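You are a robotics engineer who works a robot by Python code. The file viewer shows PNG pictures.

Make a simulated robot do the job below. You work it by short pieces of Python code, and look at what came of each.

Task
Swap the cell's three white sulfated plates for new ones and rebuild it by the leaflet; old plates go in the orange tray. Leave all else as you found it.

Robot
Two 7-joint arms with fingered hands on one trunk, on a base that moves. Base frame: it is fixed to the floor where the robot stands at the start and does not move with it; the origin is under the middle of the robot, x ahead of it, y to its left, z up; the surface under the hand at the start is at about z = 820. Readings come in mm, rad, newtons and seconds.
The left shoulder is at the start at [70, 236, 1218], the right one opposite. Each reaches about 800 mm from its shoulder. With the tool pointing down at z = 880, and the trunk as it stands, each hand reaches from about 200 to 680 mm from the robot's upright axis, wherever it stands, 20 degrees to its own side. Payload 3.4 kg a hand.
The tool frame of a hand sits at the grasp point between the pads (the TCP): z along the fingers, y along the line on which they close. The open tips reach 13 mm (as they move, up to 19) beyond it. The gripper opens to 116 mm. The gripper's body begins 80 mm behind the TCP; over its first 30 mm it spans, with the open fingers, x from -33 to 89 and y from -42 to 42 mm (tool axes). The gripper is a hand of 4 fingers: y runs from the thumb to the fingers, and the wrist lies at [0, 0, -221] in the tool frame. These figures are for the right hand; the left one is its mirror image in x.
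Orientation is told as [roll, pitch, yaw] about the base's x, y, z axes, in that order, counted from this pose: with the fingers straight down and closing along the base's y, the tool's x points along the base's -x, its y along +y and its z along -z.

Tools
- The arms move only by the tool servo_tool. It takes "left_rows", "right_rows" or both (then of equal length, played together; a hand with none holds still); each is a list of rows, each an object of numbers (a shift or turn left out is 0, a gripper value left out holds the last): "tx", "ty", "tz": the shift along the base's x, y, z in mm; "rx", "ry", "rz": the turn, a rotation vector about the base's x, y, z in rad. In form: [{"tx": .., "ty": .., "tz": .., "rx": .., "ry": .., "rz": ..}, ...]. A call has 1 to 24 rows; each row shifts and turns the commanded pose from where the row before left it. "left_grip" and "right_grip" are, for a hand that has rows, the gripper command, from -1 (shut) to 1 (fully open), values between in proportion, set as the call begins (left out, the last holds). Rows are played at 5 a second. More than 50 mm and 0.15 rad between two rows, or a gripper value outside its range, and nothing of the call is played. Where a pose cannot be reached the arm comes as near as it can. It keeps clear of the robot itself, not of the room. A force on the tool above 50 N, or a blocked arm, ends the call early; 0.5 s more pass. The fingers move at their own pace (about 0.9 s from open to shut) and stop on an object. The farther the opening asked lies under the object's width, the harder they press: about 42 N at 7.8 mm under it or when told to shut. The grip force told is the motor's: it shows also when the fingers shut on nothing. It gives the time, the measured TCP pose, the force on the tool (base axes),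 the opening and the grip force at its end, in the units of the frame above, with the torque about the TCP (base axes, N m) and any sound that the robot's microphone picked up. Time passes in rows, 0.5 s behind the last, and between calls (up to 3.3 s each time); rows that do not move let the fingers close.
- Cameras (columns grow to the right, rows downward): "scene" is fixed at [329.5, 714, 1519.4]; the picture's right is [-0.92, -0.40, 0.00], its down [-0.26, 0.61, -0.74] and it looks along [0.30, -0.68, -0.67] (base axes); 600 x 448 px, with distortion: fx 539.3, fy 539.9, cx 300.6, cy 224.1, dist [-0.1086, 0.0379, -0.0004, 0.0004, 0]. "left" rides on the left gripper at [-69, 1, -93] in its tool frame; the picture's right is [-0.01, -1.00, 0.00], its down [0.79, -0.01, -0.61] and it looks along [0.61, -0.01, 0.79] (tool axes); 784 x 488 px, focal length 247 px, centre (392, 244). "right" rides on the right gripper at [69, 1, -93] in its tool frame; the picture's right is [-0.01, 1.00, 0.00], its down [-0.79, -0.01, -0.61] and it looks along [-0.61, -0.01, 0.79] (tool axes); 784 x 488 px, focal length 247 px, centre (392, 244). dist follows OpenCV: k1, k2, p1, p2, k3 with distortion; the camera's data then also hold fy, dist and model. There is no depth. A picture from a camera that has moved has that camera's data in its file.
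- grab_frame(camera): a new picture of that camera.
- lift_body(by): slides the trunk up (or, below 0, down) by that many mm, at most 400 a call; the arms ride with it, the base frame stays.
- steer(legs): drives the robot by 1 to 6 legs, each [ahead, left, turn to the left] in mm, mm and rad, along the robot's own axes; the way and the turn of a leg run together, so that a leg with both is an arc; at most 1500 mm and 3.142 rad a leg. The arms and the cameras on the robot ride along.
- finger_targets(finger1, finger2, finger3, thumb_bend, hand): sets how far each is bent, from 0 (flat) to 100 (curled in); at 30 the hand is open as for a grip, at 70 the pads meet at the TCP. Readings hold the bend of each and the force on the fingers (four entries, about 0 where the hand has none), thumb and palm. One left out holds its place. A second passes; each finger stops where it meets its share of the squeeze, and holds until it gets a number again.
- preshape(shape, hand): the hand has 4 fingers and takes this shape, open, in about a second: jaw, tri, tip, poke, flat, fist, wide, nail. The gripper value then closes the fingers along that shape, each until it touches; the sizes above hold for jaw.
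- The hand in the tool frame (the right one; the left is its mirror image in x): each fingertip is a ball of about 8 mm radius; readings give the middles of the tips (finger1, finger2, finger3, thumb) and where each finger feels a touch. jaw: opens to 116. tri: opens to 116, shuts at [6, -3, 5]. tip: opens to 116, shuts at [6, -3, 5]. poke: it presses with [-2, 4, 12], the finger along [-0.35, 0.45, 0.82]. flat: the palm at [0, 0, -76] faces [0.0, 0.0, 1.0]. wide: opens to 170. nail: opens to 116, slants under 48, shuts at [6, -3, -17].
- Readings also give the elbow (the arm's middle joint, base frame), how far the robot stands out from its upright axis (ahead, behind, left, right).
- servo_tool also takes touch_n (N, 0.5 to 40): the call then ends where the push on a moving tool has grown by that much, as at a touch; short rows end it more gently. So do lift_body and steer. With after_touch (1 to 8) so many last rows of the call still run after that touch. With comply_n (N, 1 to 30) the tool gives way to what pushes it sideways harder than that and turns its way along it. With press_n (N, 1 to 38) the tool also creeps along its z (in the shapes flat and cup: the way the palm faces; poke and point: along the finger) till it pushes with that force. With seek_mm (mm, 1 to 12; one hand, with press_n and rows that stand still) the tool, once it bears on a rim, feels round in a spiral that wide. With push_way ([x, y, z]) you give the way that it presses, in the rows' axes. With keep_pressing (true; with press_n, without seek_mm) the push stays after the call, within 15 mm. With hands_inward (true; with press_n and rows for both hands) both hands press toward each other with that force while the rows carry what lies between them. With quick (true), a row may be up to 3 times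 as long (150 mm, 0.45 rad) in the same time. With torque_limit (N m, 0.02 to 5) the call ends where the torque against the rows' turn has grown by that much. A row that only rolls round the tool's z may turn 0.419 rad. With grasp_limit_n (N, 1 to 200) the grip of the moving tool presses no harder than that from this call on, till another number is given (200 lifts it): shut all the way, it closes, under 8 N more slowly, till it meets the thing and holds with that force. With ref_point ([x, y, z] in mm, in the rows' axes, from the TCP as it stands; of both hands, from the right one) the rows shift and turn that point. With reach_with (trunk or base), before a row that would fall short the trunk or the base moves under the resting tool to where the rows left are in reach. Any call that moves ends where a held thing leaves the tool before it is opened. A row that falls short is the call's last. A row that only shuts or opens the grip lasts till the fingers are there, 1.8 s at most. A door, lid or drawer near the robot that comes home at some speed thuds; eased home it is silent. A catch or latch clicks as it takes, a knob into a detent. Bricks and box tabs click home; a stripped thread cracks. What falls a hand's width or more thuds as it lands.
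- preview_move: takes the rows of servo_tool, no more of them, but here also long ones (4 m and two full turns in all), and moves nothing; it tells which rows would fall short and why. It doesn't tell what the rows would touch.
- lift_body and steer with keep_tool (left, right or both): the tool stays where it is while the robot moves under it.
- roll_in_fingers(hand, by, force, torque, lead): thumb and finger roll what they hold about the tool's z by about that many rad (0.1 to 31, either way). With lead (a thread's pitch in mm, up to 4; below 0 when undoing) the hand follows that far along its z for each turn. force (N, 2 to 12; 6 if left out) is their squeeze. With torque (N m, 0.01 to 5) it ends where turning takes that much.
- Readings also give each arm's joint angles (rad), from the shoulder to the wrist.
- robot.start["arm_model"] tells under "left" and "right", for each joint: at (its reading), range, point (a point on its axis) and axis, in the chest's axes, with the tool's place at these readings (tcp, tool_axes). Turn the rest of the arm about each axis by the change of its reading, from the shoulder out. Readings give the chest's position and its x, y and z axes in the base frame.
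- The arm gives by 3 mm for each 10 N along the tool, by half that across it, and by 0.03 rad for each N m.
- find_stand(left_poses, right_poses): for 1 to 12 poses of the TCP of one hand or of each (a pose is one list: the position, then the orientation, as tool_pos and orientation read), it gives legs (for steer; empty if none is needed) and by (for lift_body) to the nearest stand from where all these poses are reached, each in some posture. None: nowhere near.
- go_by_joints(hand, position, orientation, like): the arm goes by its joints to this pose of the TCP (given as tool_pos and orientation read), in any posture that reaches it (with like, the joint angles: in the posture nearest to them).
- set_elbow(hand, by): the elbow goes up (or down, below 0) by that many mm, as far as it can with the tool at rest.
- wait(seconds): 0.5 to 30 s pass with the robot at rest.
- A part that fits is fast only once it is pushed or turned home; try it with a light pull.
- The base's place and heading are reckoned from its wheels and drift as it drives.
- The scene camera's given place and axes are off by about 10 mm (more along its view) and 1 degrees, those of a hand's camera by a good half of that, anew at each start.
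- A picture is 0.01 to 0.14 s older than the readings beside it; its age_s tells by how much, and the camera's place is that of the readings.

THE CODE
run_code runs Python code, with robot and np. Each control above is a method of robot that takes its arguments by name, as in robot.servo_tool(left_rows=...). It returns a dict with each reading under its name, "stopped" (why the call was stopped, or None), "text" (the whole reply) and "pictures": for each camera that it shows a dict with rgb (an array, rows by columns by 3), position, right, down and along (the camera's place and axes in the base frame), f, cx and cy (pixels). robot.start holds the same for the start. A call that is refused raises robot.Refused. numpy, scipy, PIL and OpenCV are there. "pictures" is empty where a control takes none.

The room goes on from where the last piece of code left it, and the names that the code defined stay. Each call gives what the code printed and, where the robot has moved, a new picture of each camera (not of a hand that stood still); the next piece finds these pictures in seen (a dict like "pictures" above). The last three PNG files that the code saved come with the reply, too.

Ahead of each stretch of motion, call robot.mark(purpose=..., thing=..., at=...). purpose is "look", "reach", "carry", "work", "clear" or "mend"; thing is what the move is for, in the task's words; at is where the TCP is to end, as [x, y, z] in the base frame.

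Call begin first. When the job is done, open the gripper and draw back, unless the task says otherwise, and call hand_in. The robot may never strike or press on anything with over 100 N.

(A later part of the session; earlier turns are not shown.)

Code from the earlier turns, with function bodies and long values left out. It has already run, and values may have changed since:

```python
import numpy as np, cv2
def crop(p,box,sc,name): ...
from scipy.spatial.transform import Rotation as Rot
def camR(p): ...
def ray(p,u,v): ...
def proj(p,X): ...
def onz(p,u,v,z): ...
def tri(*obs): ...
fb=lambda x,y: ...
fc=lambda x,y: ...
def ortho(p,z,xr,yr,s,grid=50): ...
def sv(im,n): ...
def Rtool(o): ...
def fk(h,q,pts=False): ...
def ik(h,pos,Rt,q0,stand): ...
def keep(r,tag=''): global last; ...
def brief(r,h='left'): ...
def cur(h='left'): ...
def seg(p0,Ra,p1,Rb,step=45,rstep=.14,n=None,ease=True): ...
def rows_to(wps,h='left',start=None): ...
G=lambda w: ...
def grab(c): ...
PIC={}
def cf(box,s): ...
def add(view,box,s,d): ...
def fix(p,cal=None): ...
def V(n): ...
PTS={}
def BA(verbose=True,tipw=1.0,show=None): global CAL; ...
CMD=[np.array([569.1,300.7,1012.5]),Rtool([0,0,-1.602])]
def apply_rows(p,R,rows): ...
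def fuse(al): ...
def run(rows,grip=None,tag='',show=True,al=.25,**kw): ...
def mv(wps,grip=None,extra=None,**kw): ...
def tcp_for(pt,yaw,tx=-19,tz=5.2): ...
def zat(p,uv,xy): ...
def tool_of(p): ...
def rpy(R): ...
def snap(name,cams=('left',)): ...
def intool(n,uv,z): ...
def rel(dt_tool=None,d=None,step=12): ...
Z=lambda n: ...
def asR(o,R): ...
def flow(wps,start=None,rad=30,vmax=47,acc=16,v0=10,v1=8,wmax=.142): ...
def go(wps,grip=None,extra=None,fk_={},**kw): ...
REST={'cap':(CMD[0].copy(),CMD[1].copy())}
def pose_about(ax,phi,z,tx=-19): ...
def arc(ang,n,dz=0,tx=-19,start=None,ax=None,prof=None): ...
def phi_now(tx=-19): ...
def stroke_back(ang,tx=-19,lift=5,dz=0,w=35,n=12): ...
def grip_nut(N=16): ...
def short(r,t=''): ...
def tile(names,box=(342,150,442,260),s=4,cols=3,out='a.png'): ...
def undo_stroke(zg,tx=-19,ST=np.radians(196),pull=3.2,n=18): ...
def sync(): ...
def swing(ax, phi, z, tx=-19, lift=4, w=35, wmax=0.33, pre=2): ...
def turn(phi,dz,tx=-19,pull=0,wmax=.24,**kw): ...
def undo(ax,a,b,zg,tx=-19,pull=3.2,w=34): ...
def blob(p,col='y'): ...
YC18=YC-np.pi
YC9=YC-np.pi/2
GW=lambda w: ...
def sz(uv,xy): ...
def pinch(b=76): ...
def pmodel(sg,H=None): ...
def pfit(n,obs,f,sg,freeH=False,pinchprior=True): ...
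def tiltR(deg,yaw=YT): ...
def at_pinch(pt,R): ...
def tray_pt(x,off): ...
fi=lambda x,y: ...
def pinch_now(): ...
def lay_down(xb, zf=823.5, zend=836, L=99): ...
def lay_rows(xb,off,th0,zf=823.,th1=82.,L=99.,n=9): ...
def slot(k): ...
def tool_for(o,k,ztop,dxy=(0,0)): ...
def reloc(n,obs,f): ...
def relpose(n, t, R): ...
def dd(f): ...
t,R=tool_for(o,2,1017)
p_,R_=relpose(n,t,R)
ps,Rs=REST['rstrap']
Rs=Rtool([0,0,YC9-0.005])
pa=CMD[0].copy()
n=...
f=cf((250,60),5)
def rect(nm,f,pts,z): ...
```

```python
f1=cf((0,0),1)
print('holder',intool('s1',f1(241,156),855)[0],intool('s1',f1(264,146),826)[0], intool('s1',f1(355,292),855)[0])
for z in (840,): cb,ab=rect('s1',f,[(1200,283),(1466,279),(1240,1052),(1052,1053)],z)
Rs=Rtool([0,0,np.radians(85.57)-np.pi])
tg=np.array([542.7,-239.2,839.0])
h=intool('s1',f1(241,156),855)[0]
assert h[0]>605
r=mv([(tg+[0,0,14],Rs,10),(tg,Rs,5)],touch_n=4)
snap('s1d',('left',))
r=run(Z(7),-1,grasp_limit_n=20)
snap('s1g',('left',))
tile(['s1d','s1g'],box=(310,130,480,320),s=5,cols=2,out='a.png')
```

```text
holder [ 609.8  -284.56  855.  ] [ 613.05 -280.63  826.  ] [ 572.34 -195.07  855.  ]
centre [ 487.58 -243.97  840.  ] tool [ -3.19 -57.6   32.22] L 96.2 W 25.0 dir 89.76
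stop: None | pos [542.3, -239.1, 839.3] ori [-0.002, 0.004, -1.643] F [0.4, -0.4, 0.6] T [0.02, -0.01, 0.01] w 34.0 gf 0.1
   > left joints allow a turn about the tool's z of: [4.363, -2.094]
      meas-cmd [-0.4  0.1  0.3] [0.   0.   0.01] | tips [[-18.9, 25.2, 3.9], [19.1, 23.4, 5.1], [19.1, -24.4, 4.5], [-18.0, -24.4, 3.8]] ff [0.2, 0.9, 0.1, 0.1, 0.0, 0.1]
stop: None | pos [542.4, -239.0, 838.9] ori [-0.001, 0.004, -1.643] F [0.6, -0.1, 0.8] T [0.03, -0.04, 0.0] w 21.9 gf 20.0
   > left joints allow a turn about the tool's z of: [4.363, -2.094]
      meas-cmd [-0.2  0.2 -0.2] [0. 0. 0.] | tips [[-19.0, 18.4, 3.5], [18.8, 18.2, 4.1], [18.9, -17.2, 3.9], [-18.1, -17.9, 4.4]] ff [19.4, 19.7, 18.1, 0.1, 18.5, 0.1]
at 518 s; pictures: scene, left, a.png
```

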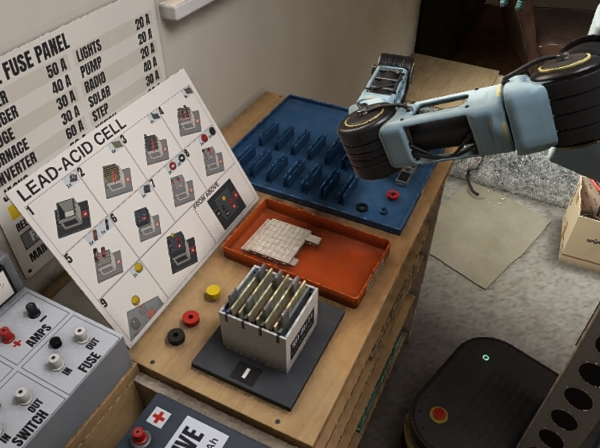

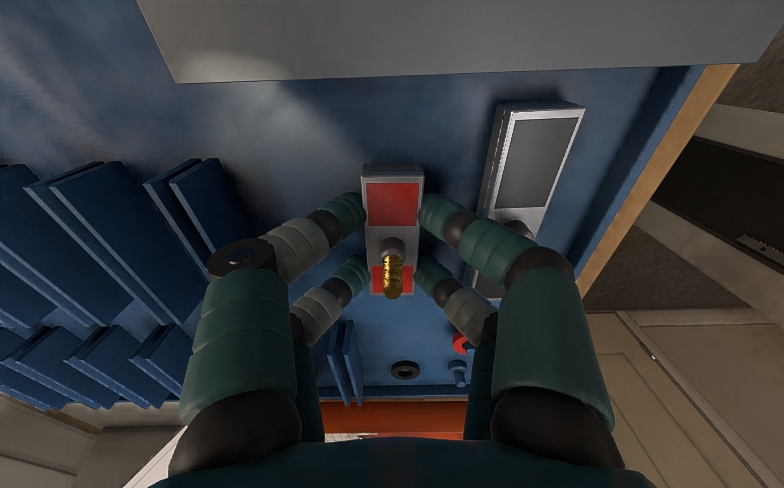

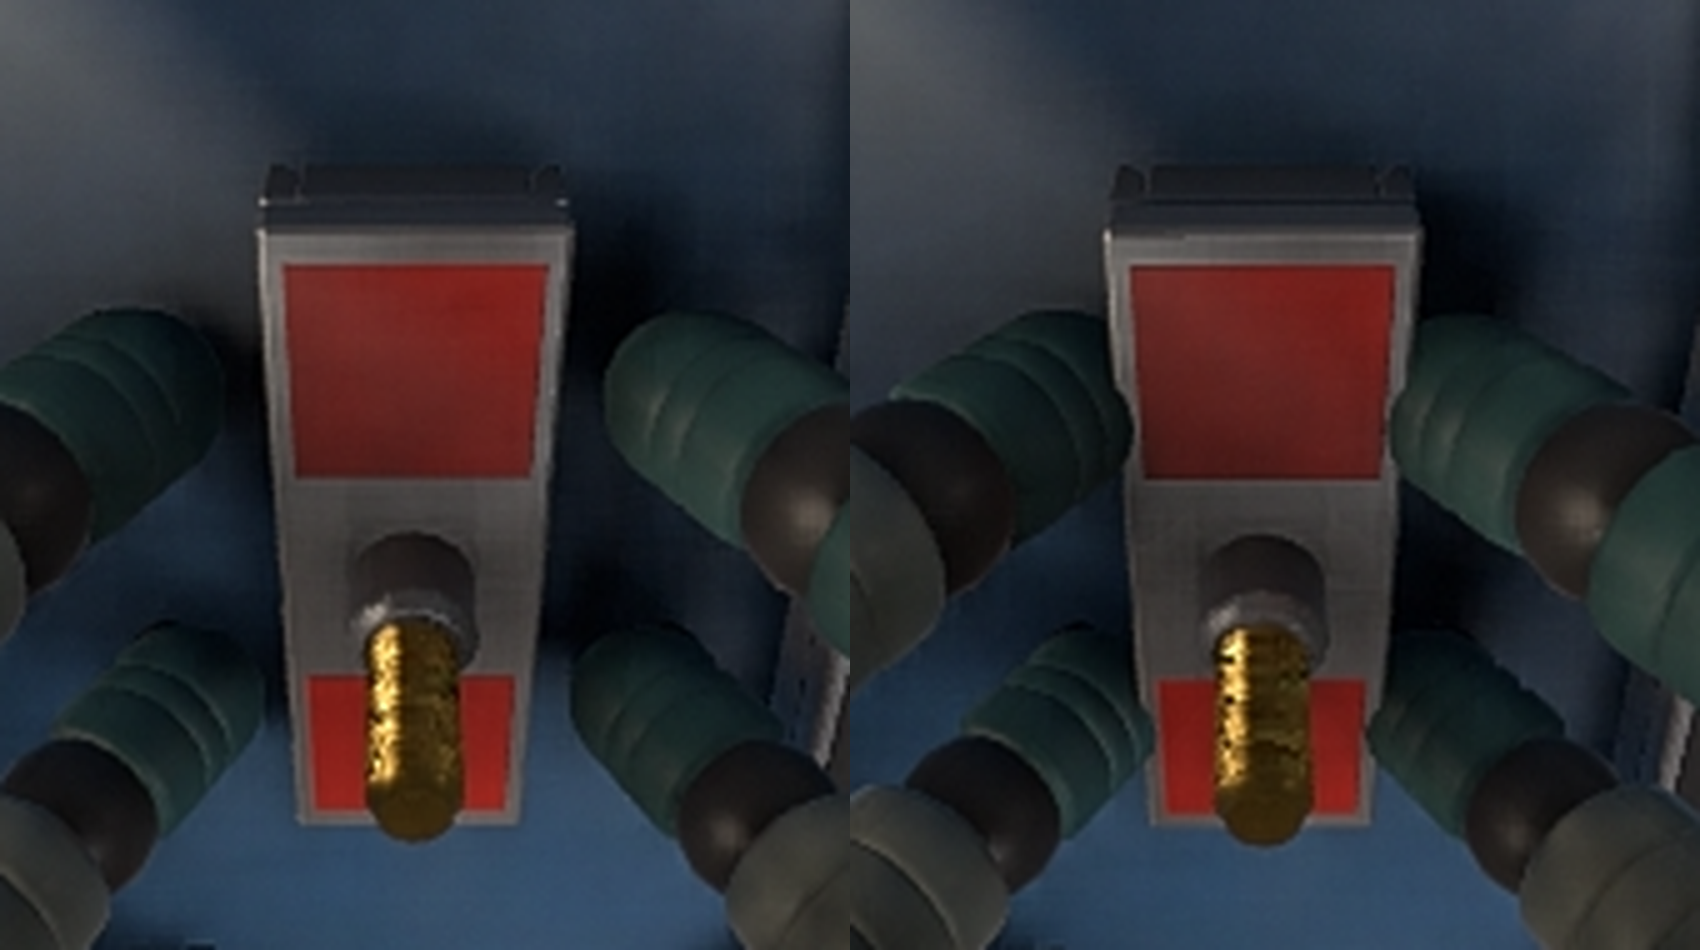

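```python
from scipy.optimize import least_squares
def toolcam(nm):
    p=V(nm); q=dict(p)
    q['position']=p['tR'].T@(np.array(p['position'])-p['tp'])
    for k in ('right','down','along'): q[k]=p['tR'].T@np.array(p[k])
    return q
def sfit(nm,f,pts,post,L,W=24.3,H=28.8,z0=-1.4):
    q=toolcam(nm)
    M=np.array([[-L/2,W/2,0],[-L/2,-W/2,0],[L/2,-W/2,0],[L/2,W/2,0],[0,0,-H]])
    U=np.array([f(*uv) for uv in list(pts)+[post]])
    def res(x):
        P=x[:3]+M@Rot.from_rotvec(x[3:6]).as_matrix().T
        return np.r_[(np.array(proj(q,P))[:,:2]-U).ravel(),(x[2]-z0)*0.5,x[3]*20,x[4]*20]
    r_=least_squares(res,[0,0,z0,0,0,0])
    print(' strap in tool',r_.x[:3].round(2),'rot',np.degrees(r_.x[3:]).round(2),'res',np.abs(r_.fun).max().round(2))
    return r_.x[:3],Rot.from_rotvec(r_.x[3:]).as_matrix()
f=cf((310,130),5)
so=sfit('s1g',f,[(1104-850,232),(1425-850,230),(1372-850,826),(1151-850,826)],(1264-850,800),68.7)
def strap_tool(so,c,head,ztop):
    Rs_=Rtool([0,0,head-np.pi]); R_=Rs_@so[1].T
    return np.r_[c,ztop]-R_@so[0],R_
RC=np.array([567.75,241.9]); HD=np.radians(-2.5)
t,R=strap_tool(so,RC,HD,966); print(t,rpy(R))
robot.mark(purpose='carry',thing='red strap (onto the positive lugs)',at=[float(t[0]),float(t[1]),952.5])
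pa=CMD[0].copy()
r=go([(pa+[0,0,75],None),(np.array([556,-40,985.]),Rtool([0,0,YC18+0.85])),(np.array([t[0],t[1]-30,1000.]),R),(t+[0,0,18],R),(t,R)],fk_=dict(rad=35,vmax=40,acc=9,v0=6,v1=4))
snap('s1s',('left','scene'))
crop(PIC['s1s'],(290,70,590,330),5,'a.png')
crop(PIC['s1s_scene'],(200,200,340,380),6,'b.png')
```

```text
strap in tool [-1.22  0.47  0.75] rot [-0.1   1.17  0.03] res 1.18
[569.   242.32 966.73] [-0.   -0.02  3.1 ]
stop: None | pos [569.1, 243.8, 967.9] ori [-0.005, -0.021, 3.099] F [-0.3, 1.0, -3.3] T [0.02, -0.01, 0.0] w 21.9 gf 20.0
   > left joints allow a turn about the tool's z of: [1.745, -4.189]
      meas-cmd [0.1 1.5 1.2] [0. 0. 0.] | tips [[-19.0, 18.4, 3.5], [18.8, 18.2, 4.1], [18.9, -17.2, 3.9], [-18.1, -17.9, 4.4]] ff [17.8, 18.0, 17.8, 0.0, 18.0, 0.0]
at 522 s; pictures: scene, left, a.png, b.png
```

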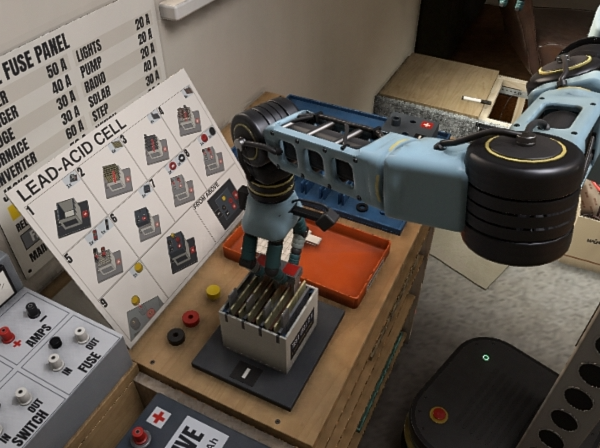

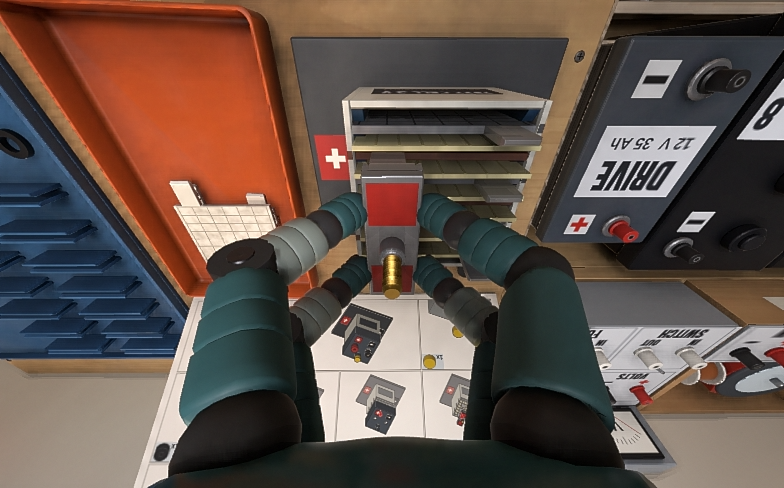

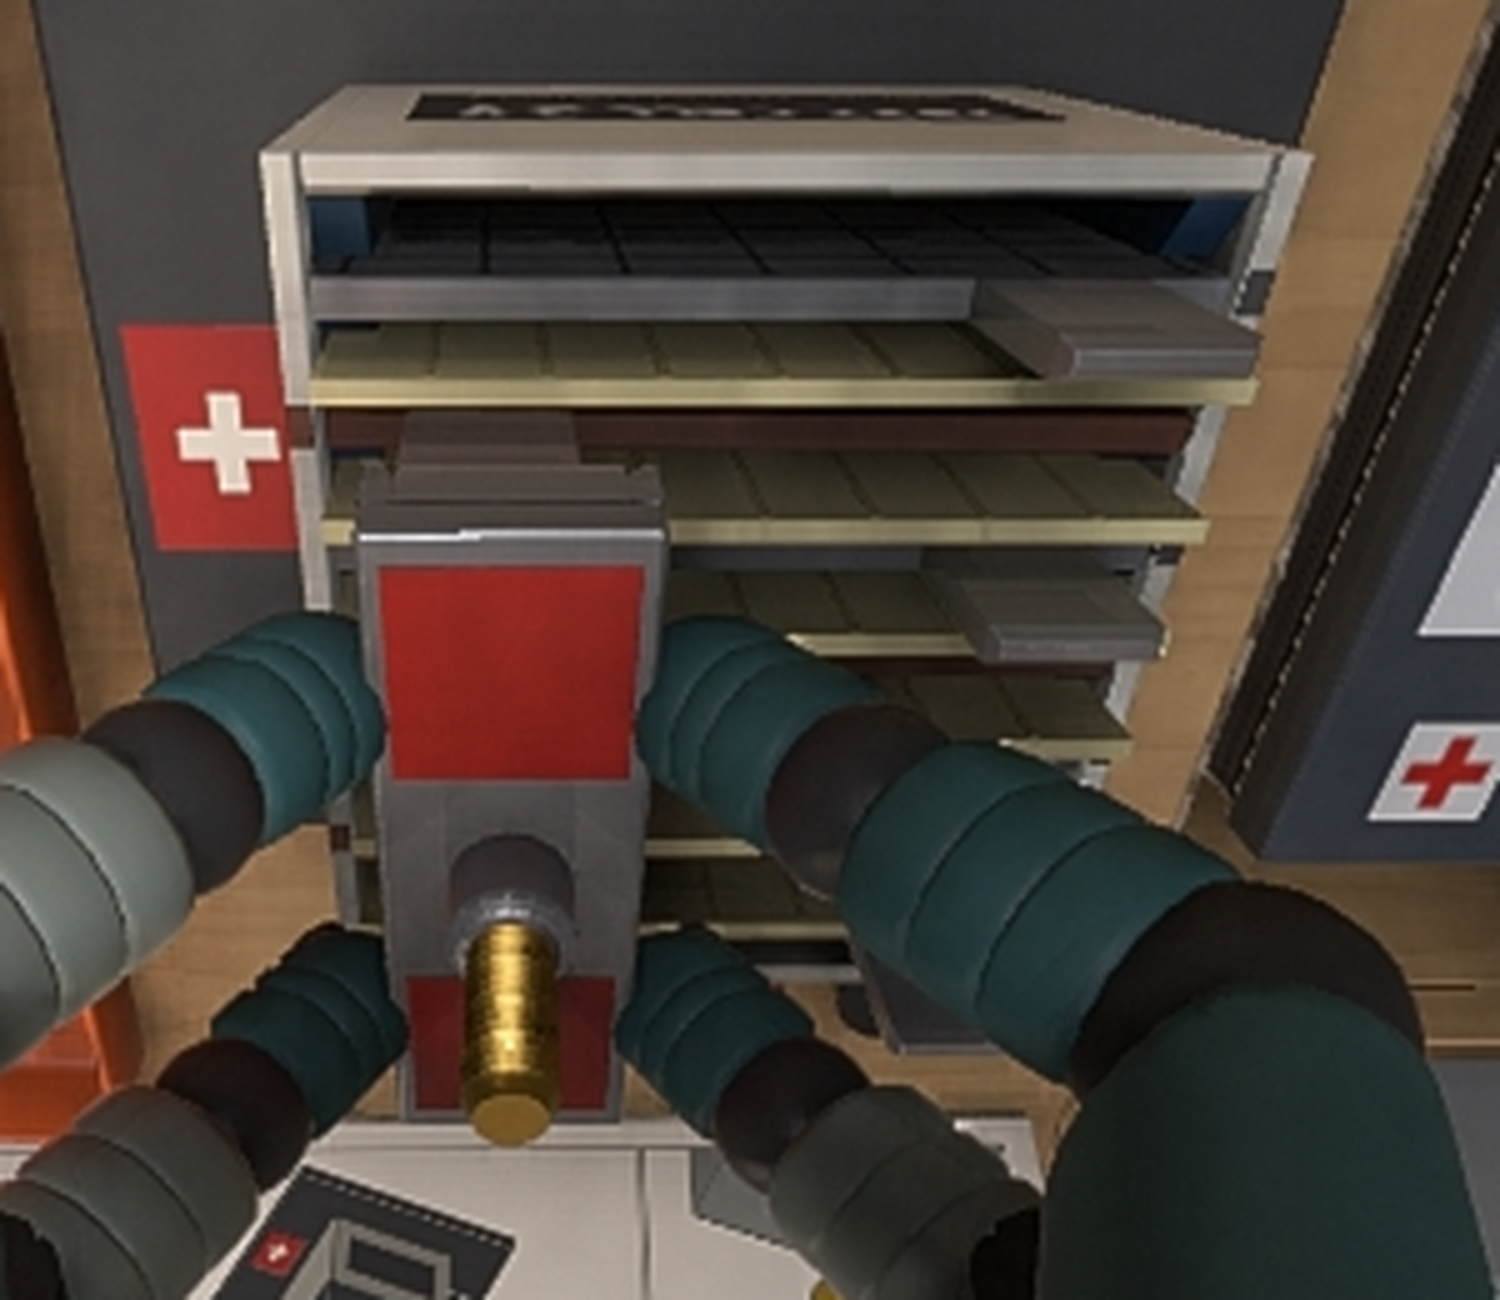

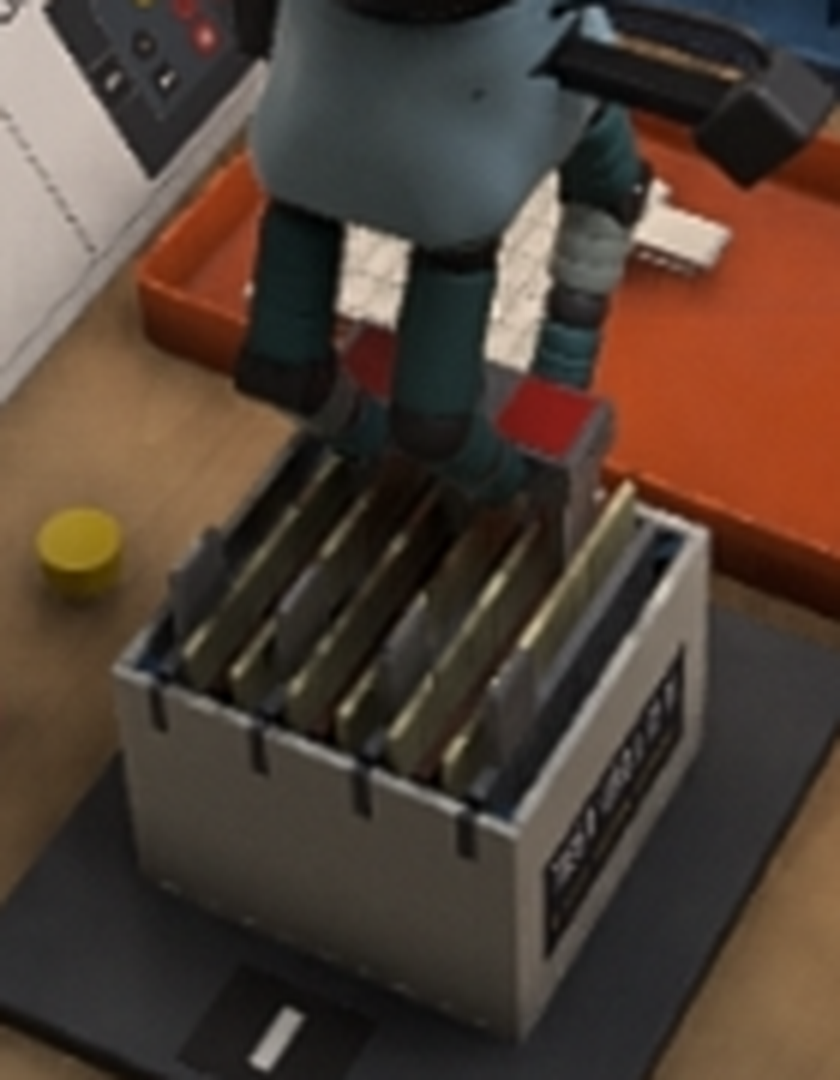

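```python
print([k for k in PTS])
f=cf((290,70),5)
n=reloc('s1s',dict(case_fr=(259,150),case_fl=(1314,156),s1r=(310,394),s1l=(1255,393),s2r=(323,532),s2l=(1207,531),s4l=(1130,745),lug1=(1164,360),lug3=(1078,644)),f)
so=sfit(n,f,[(356,535),(666,532),(622,1122),(402,1122)],(511,1118),68.7)
t,R=strap_tool(so,RC,HD,966)
print(PIC[n]['tp'],t-PIC[n]['tp'],np.degrees(Rot.from_matrix(R@PIC[n]['tR'].T).as_rotvec()))
print('lug2 base',intool(n,f(490,412),919.5)[0])
```

```text
['bpost', 'cap', 'lid_br', 'lid_fr', 'pb_c1', 'pb_c2', 'pl_c1', 'plus_base', 'plus_lid', 'screw2', 'mi_c1', 'mi_c4', 'pl_c2', 'pl_c3', 'pl_c4', 'rn_b', 'rn_l', 'rn_r', 'rn_t', 'rpost', 'minus', 'peg1', 'peg2', 'pl1_tl', 'tray_c', 'neck', 'lid_fl', 'bnut', 'case_bl', 'case_br', 'case_fl', 'case_fr', 'lug1', 'lug3', 'rnut', 's1l', 's1r', 's2l', 's2r', 's3l', 's3r', 's4l', 's4r']
 reloc [-0.42 -0.29 -0.2 ] [ 0.13  0.01 -0.04] res 2.4
 strap in tool [-1.51  0.59  0.02] rot [ 0.1  -0.47 -0.25] res 0.71
[568.26 244.46 966.74] [ 1.02 -2.04 -0.71] [-0.73 -1.7  -0.36]
lug2 base [536.96 243.24 919.5 ]
at 522 s; pictures: none, as the robot has not moved
```

```python
Rg=Rtool([0,0,HD-np.pi])
p_,_=relpose(n,np.array([569.2,242.4,966.0]),Rg)
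print(p_,CMD[0])
r=mv([(np.r_[p_[:2],962.5],Rg,2),(np.r_[p_[:2],950],Rg,2)],touch_n=6)
snap('s1w',('left','scene'))
crop(PIC['s1w'],(290,70,590,330),5,'a.png')
crop(PIC['s1w_scene'],(200,200,340,380),6,'b.png')
```

```text
[569.97 240.63 966.28] [569.03 242.69 967.02]
stop: stopped in row 10 (left hand): the force on the tool changed by as much as was asked; the commanded pose now lies on the row's line, as far along as the tool got | pos [569.9, 240.3, 954.2] ori [0.002, -0.002, 3.1] F [-0.4, 1.5, -0.2] T [0.03, -0.07, 0.02] w 21.9 gf 20.5
   > left joints allow a turn about the tool's z of: [1.745, -4.189]
   > stopped in row 10 (left hand): the force on the tool changed by as much as was asked; the commanded pose now lies on the row's line, as far along as the tool got
      meas-cmd [-0.1 -0.3  4.2] [-0.  0.  0.] | tips [[-19.0, 18.4, 3.5], [18.8, 18.2, 4.1], [18.9, -17.2, 3.9], [-18.1, -17.9, 4.4]] ff [17.8, 18.4, 18.9, 0.0, 18.5, 0.0]
at 525 s; pictures: scene, left, a.png, b.png
```

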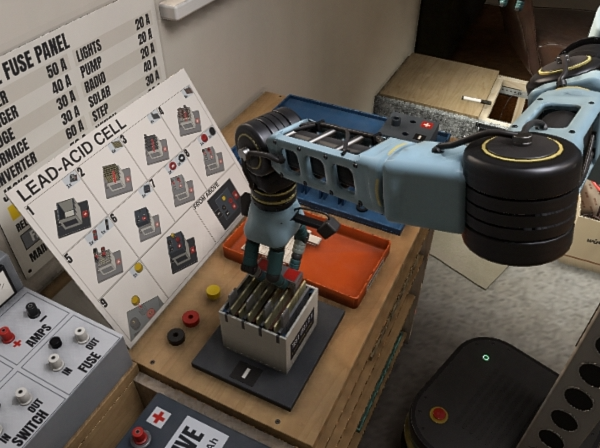

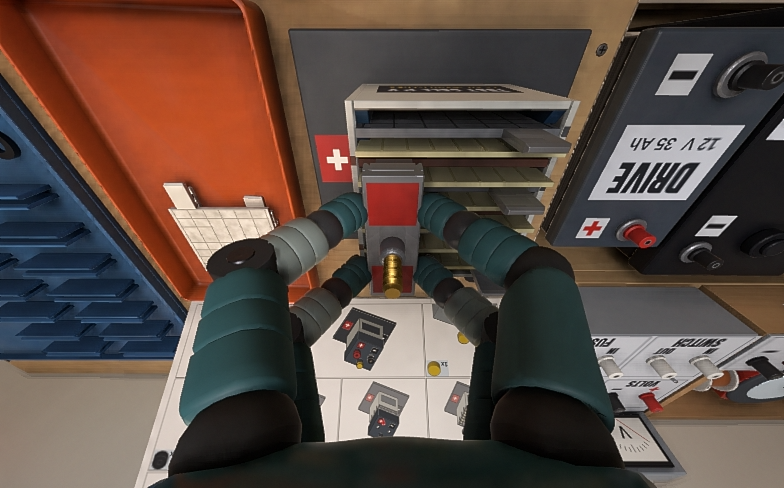

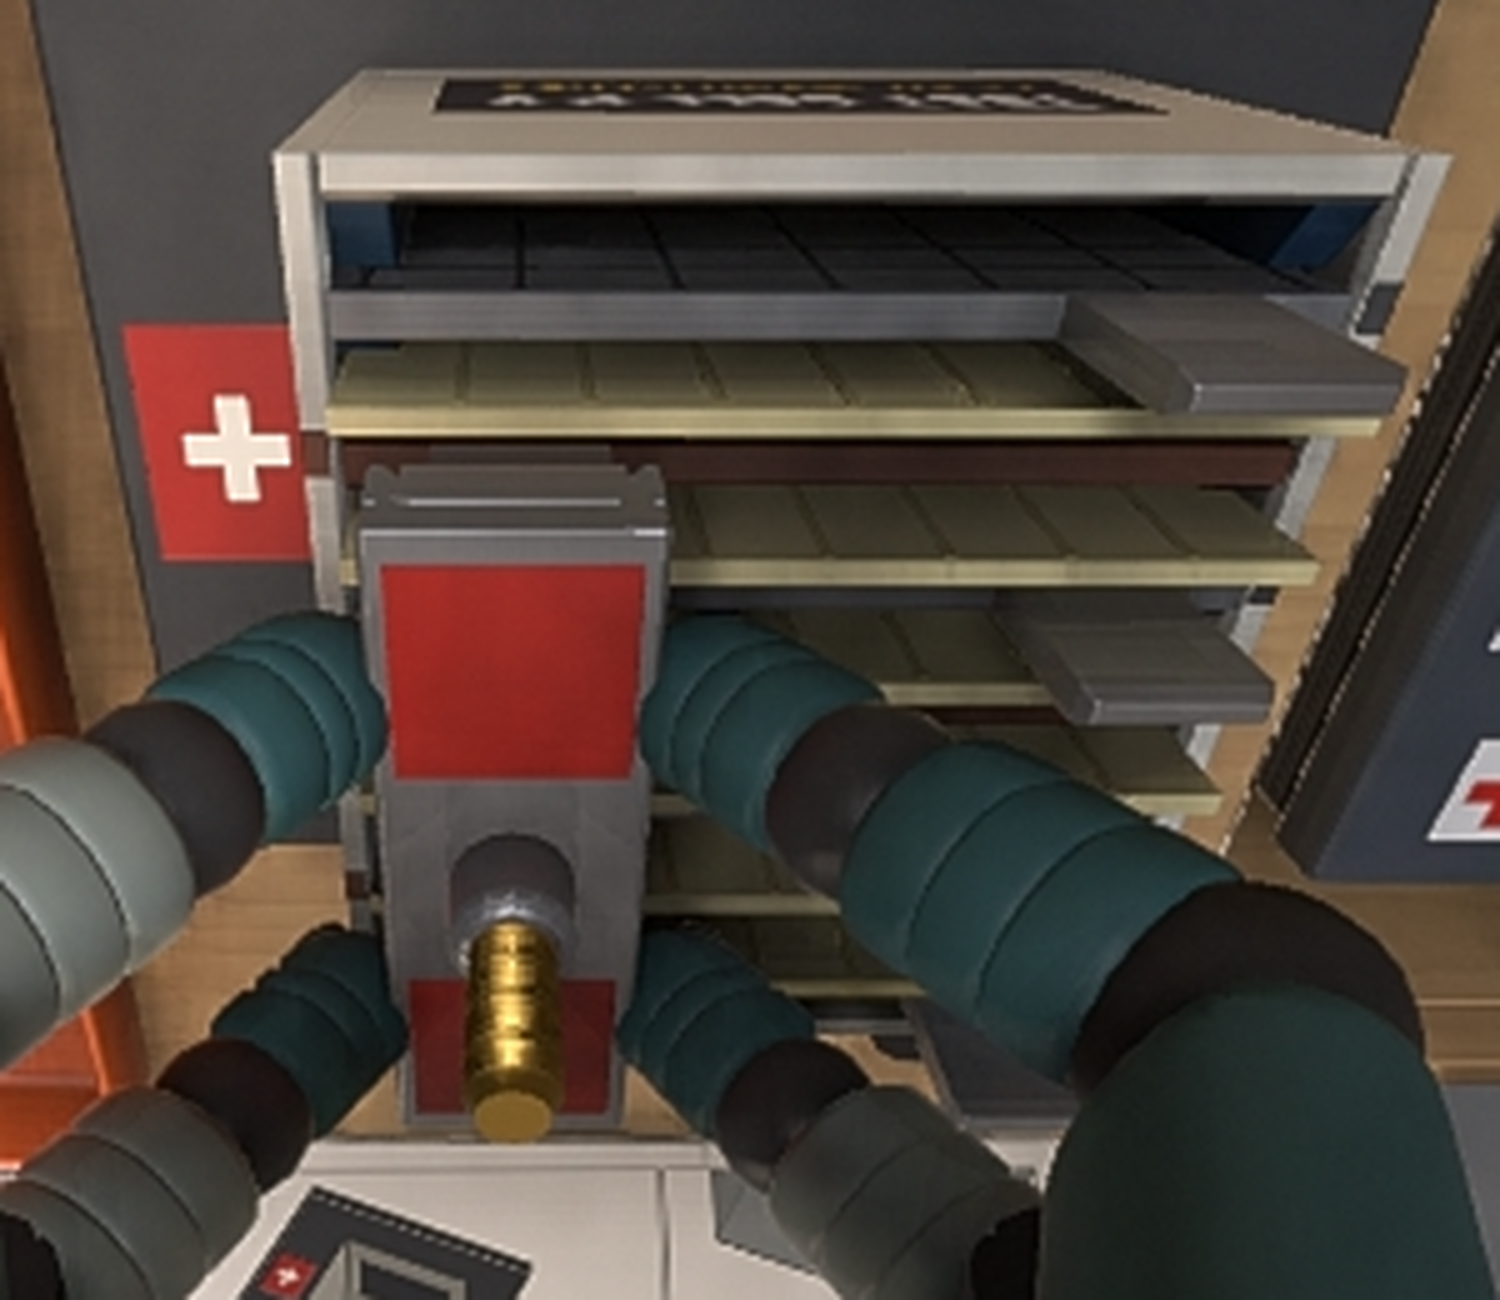

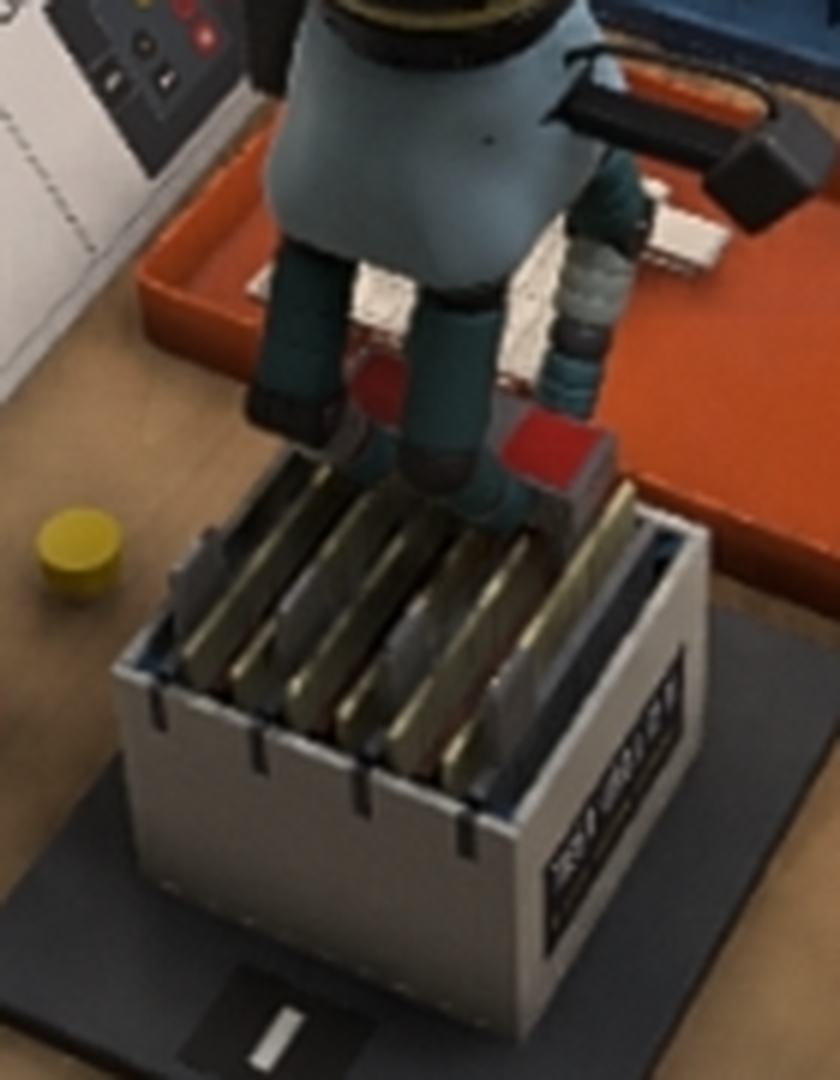

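```python
n=reloc('s1w',dict(case_fr=(271,152),case_fl=(1453,155),s1r=(326,423),s1l=(1380,423),s2r=(341,572),s2l=(1316,573),s4l=(1222,803),lug1=(1294,396),lug3=(1181,708)),f)
so=sfit(n,f,[(360,532),(669,531),(622,1124),(403,1124)],(512,1116),68.7)
pp=PIC[n]; print(pp['tp'],'strap top centre',pp['tp']+pp['tR']@so[0], 'post top',pp['tp']+pp['tR']@(so[0]+so[1]@[0,0,-28.8]))
print(PTS['rpost'],PTS['bpost'])
for k,v in PIC.items():
    if 'tp' in v and not k.endswith('scene') and 520<v['tp'][0]<640 and 200<v['tp'][1]<330: print(k,v['tp'].round(0),np.round(rpy(v['tR'])[2],2),end=' | ')
```

```text
reloc [ 0.24 -0.27 -1.07] [ 0.07  0.05 -0.03] res 2.3
 strap in tool [-1.55  0.43 -0.01] rot [ 0.24 -0.01 -0.06] res 0.69
[568.97 241.15 952.75] strap top centre [567.4  240.78 952.77] post top [567.51 240.64 981.57]
[566.62 242.05 983.37] [569.16 301.62 982.2 ]
c1 [556. 242. 978.] 3.08 | c2 [ 568.  302. 1013.] -1.6 | c3 [ 620.  268. 1017.] 3.11 | capg [620. 270. 989.] 3.11 | cap1 [621. 269. 998.] 3.11 | n1 [ 568.  303. 1002.] -1.61 | n2 [569. 301. 979.] -1.61 | n3 [568. 301. 979.] -1.6 | n4 [587. 309. 999.] -2.83 | n5 [587. 308. 978.] -2.83 | n6 [583. 314. 978.] -2.39 | n7 [553. 291. 979.] 0.59 | n8 [586. 308. 978.] -2.83 | n9 [586. 308. 977.] -2.83 | n10 [553. 291. 978.] 0.59 | u0 [554. 290. 980.] 0.59 | u1 [553. 291. 979.] 0.6 | u2 [554. 290. 981.] 0.6 | u3 [553. 289. 985.] 0.59 | u4 [553. 291. 986.] 0.6 | u5 [554. 289. 989.] 0.62 | bn1 [ 553.  289. 1005.] 0.62 | r1 [ 552.  255. 1000.] 2.44 | r2 [554. 252. 979.] 2.44 | r3 [585. 231. 978.] -0.45 | v2 [584. 232. 982.] -0.44 | v3 [584. 232. 983.] -0.43 | v4 [583. 234. 980.] -0.44 | v5 [583. 234. 981.] -0.44 | v6 [582. 233. 984.] -0.44 | v7 [585. 232. 985.] -0.44 | v8 [584. 234. 989.] -0.44 | rn1 [ 583.  233. 1006.] -0.44 | w1 [ 569.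  321. 1000.] -1.6 | w2 [555. 242. 962.] 3.11 | w3 [569. 319. 951.] -1.6 | w4 [569. 319. 959.] -1.6 | w5 [568. 320. 984.] -1.6 | w6 [612. 240. 961.] 3.1 | w7 [564. 226. 994.] -1.61 | w8 [566. 222. 954.] -1.6 | w9 [566. 220. 952.] -1.61 | w10 [567. 220. 980.] -1.61 | w11 [605. 250. 975.] -1.32 | w12 [607. 251. 969.] -1.32 | w13 [607. 250. 963.] -1.32 | w14 [605. 252. 958.] -1.32 | w15 [607. 253. 975.] -1.32 | l1 [567. 271. 989.] 3.1 | l2 [567. 273. 956.] 3.1 | l3 [566. 272. 966.] 3.1 | l4 [ 565.  274. 1031.] 3.1 | s2 [570. 302. 954.] 3.1 | s3 [569. 301. 964.] 3.1 | s4 [570. 301. 979.] 3.1 | s8 [ 565.  243. 1002.] 3.1 | s9 [565. 242. 952.] 3.1 | s10 [565. 242. 980.] 3.1 | p1 [601. 302. 985.] 3.1 | p2 [601. 301. 943.] 3.1 | p2b [602. 300. 943.] 3.1 | p3 [603. 305. 942.] 3.1 | p4 [602. 300. 942.] 3.1 | p5 [603. 300. 972.] 3.11 | p6 [ 603.  301. 1067.] 3.11 | g4 [ 600.  304. 1058.] 3.11 | g4r [ 601.  304. 1058.] 3.11 | h0 [ 600.  304. 1058.] 3.11 | h1 [ 603.  301. 1039.] 3.1 | h2 [604. 301. 944.] 3.1 | w6g [614. 240. 943.] 3.1 | w6u [ 613.  242. 1041.] 3.1 | b1s [ 615.  242. 1058.] 3.09 | b1t [ 617.  242. 1038.] 3.08 | b1tr [ 615.  242. 1039.] 3.08 | b1v [ 613.  241. 1039.] 3.1 | b1w [612. 240. 943.] 3.1 | w2r [555. 242. 961.] 3.11 | w2g [557. 244. 945.] 3.1 | b2s [ 557.  245. 1058.] 3.11 | b2sr [ 557.  245. 1057.] 3.11 | b2t [ 559.  240. 1040.] 3.07 | b2tr [ 557.  241. 1040.] 3.07 | b2w [556. 242. 944.] 3.08 | c1r [556. 242. 976.] 3.08 | s1s [569. 245. 967.] 3.1 | s1sr [568. 244. 967.] 3.1 | s1w [569. 241. 954.] 3.1 | s1wr [569. 241. 953.] 3.1 |
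at 525 s; pictures: none, as the robot has not moved
```

```python
robot.mark(purpose='clear',thing='red strap',at=[569,240,1000])
r=run(Z(2),GW(33))
ps=np.array([487.7,-243.5,839.0]); Rs=Rtool([0,0,np.radians(88.5)-np.pi])
robot.mark(purpose='reach',thing='black strap',at=list(map(float,ps)))
pa=CMD[0].copy()
r=mv([(pa+[0,0,10],None,5),(pa+[0,0,42],None,16)])
snap('c5',('left',))
r=go([(np.array([565,205,1012.]),None),(np.array([525,-70,965.]),Rtool([0,0,YC18+1.0])),(np.r_[ps[:2],920],Rs),(np.r_[ps[:2],872],Rs)],fk_=dict(rad=40,vmax=45,acc=12,v0=12,v1=5))
snap('t1',('left','scene'))
crop(PIC['t1'],(290,90,500,330),6,'a.png')
crop(PIC['t1_scene'],(200,230,340,390),7,'b.png')
crop(PIC['c5'],(300,60,620,300),5,'c.png')
```

```text
stop: None | pos [569.7, 239.9, 953.1] ori [0.002, -0.004, 3.1] F [0.4, 1.1, 0.1] T [-0.02, 0.0, -0.01] w 32.5 gf 0.0
   > left joints allow a turn about the tool's z of: [1.745, -4.189]
      meas-cmd [-0.2 -0.4 -1.1] [ 0.  0. -0.] | tips [[-19.2, 23.8, 4.6], [18.8, 24.2, 5.0], [19.6, -23.5, 5.5], [-18.0, -23.2, 5.4]] ff [0.0, 0.0, 0.0, 0.0, 0.0, 0.1]
stop: None | pos [571.8, 240.5, 996.1] ori [0.002, -0.004, 3.1] F [0.2, 1.1, 0.2] T [0.01, 0.0, -0.01] w 32.2 gf 0.1
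   > left joints allow a turn about the tool's z of: [1.745, -4.189]
      meas-cmd [1.9 0.3 0.2] [ 0.  0. -0.] | tips [[-19.2, 23.8, 4.6], [18.8, 24.2, 5.0], [19.6, -23.5, 5.5], [-18.0, -23.2, 5.4]] ff [0.0, 0.0, 0.0, 0.1, 0.0, 0.0]
stop: None | pos [487.6, -242.6, 869.9] ori [-0.003, 0.004, -1.6] F [0.2, -1.2, 0.2] T [-0.02, -0.01, 0.05] w 32.2 gf 0.0
   > left joints allow a turn about the tool's z of: [4.712, -1.745]
      meas-cmd [-0.1  0.9 -2.1] [ 0.  0. -0.] | tips [[-18.7, 24.6, 3.3], [18.8, 24.2, 5.0], [19.6, -23.5, 5.5], [-18.0, -23.2, 5.4]] ff [0.1, 0.0, 0.0, 0.0, 0.0, 0.1]
at 533 s; pictures: scene, left, a.png, b.png, c.png
```

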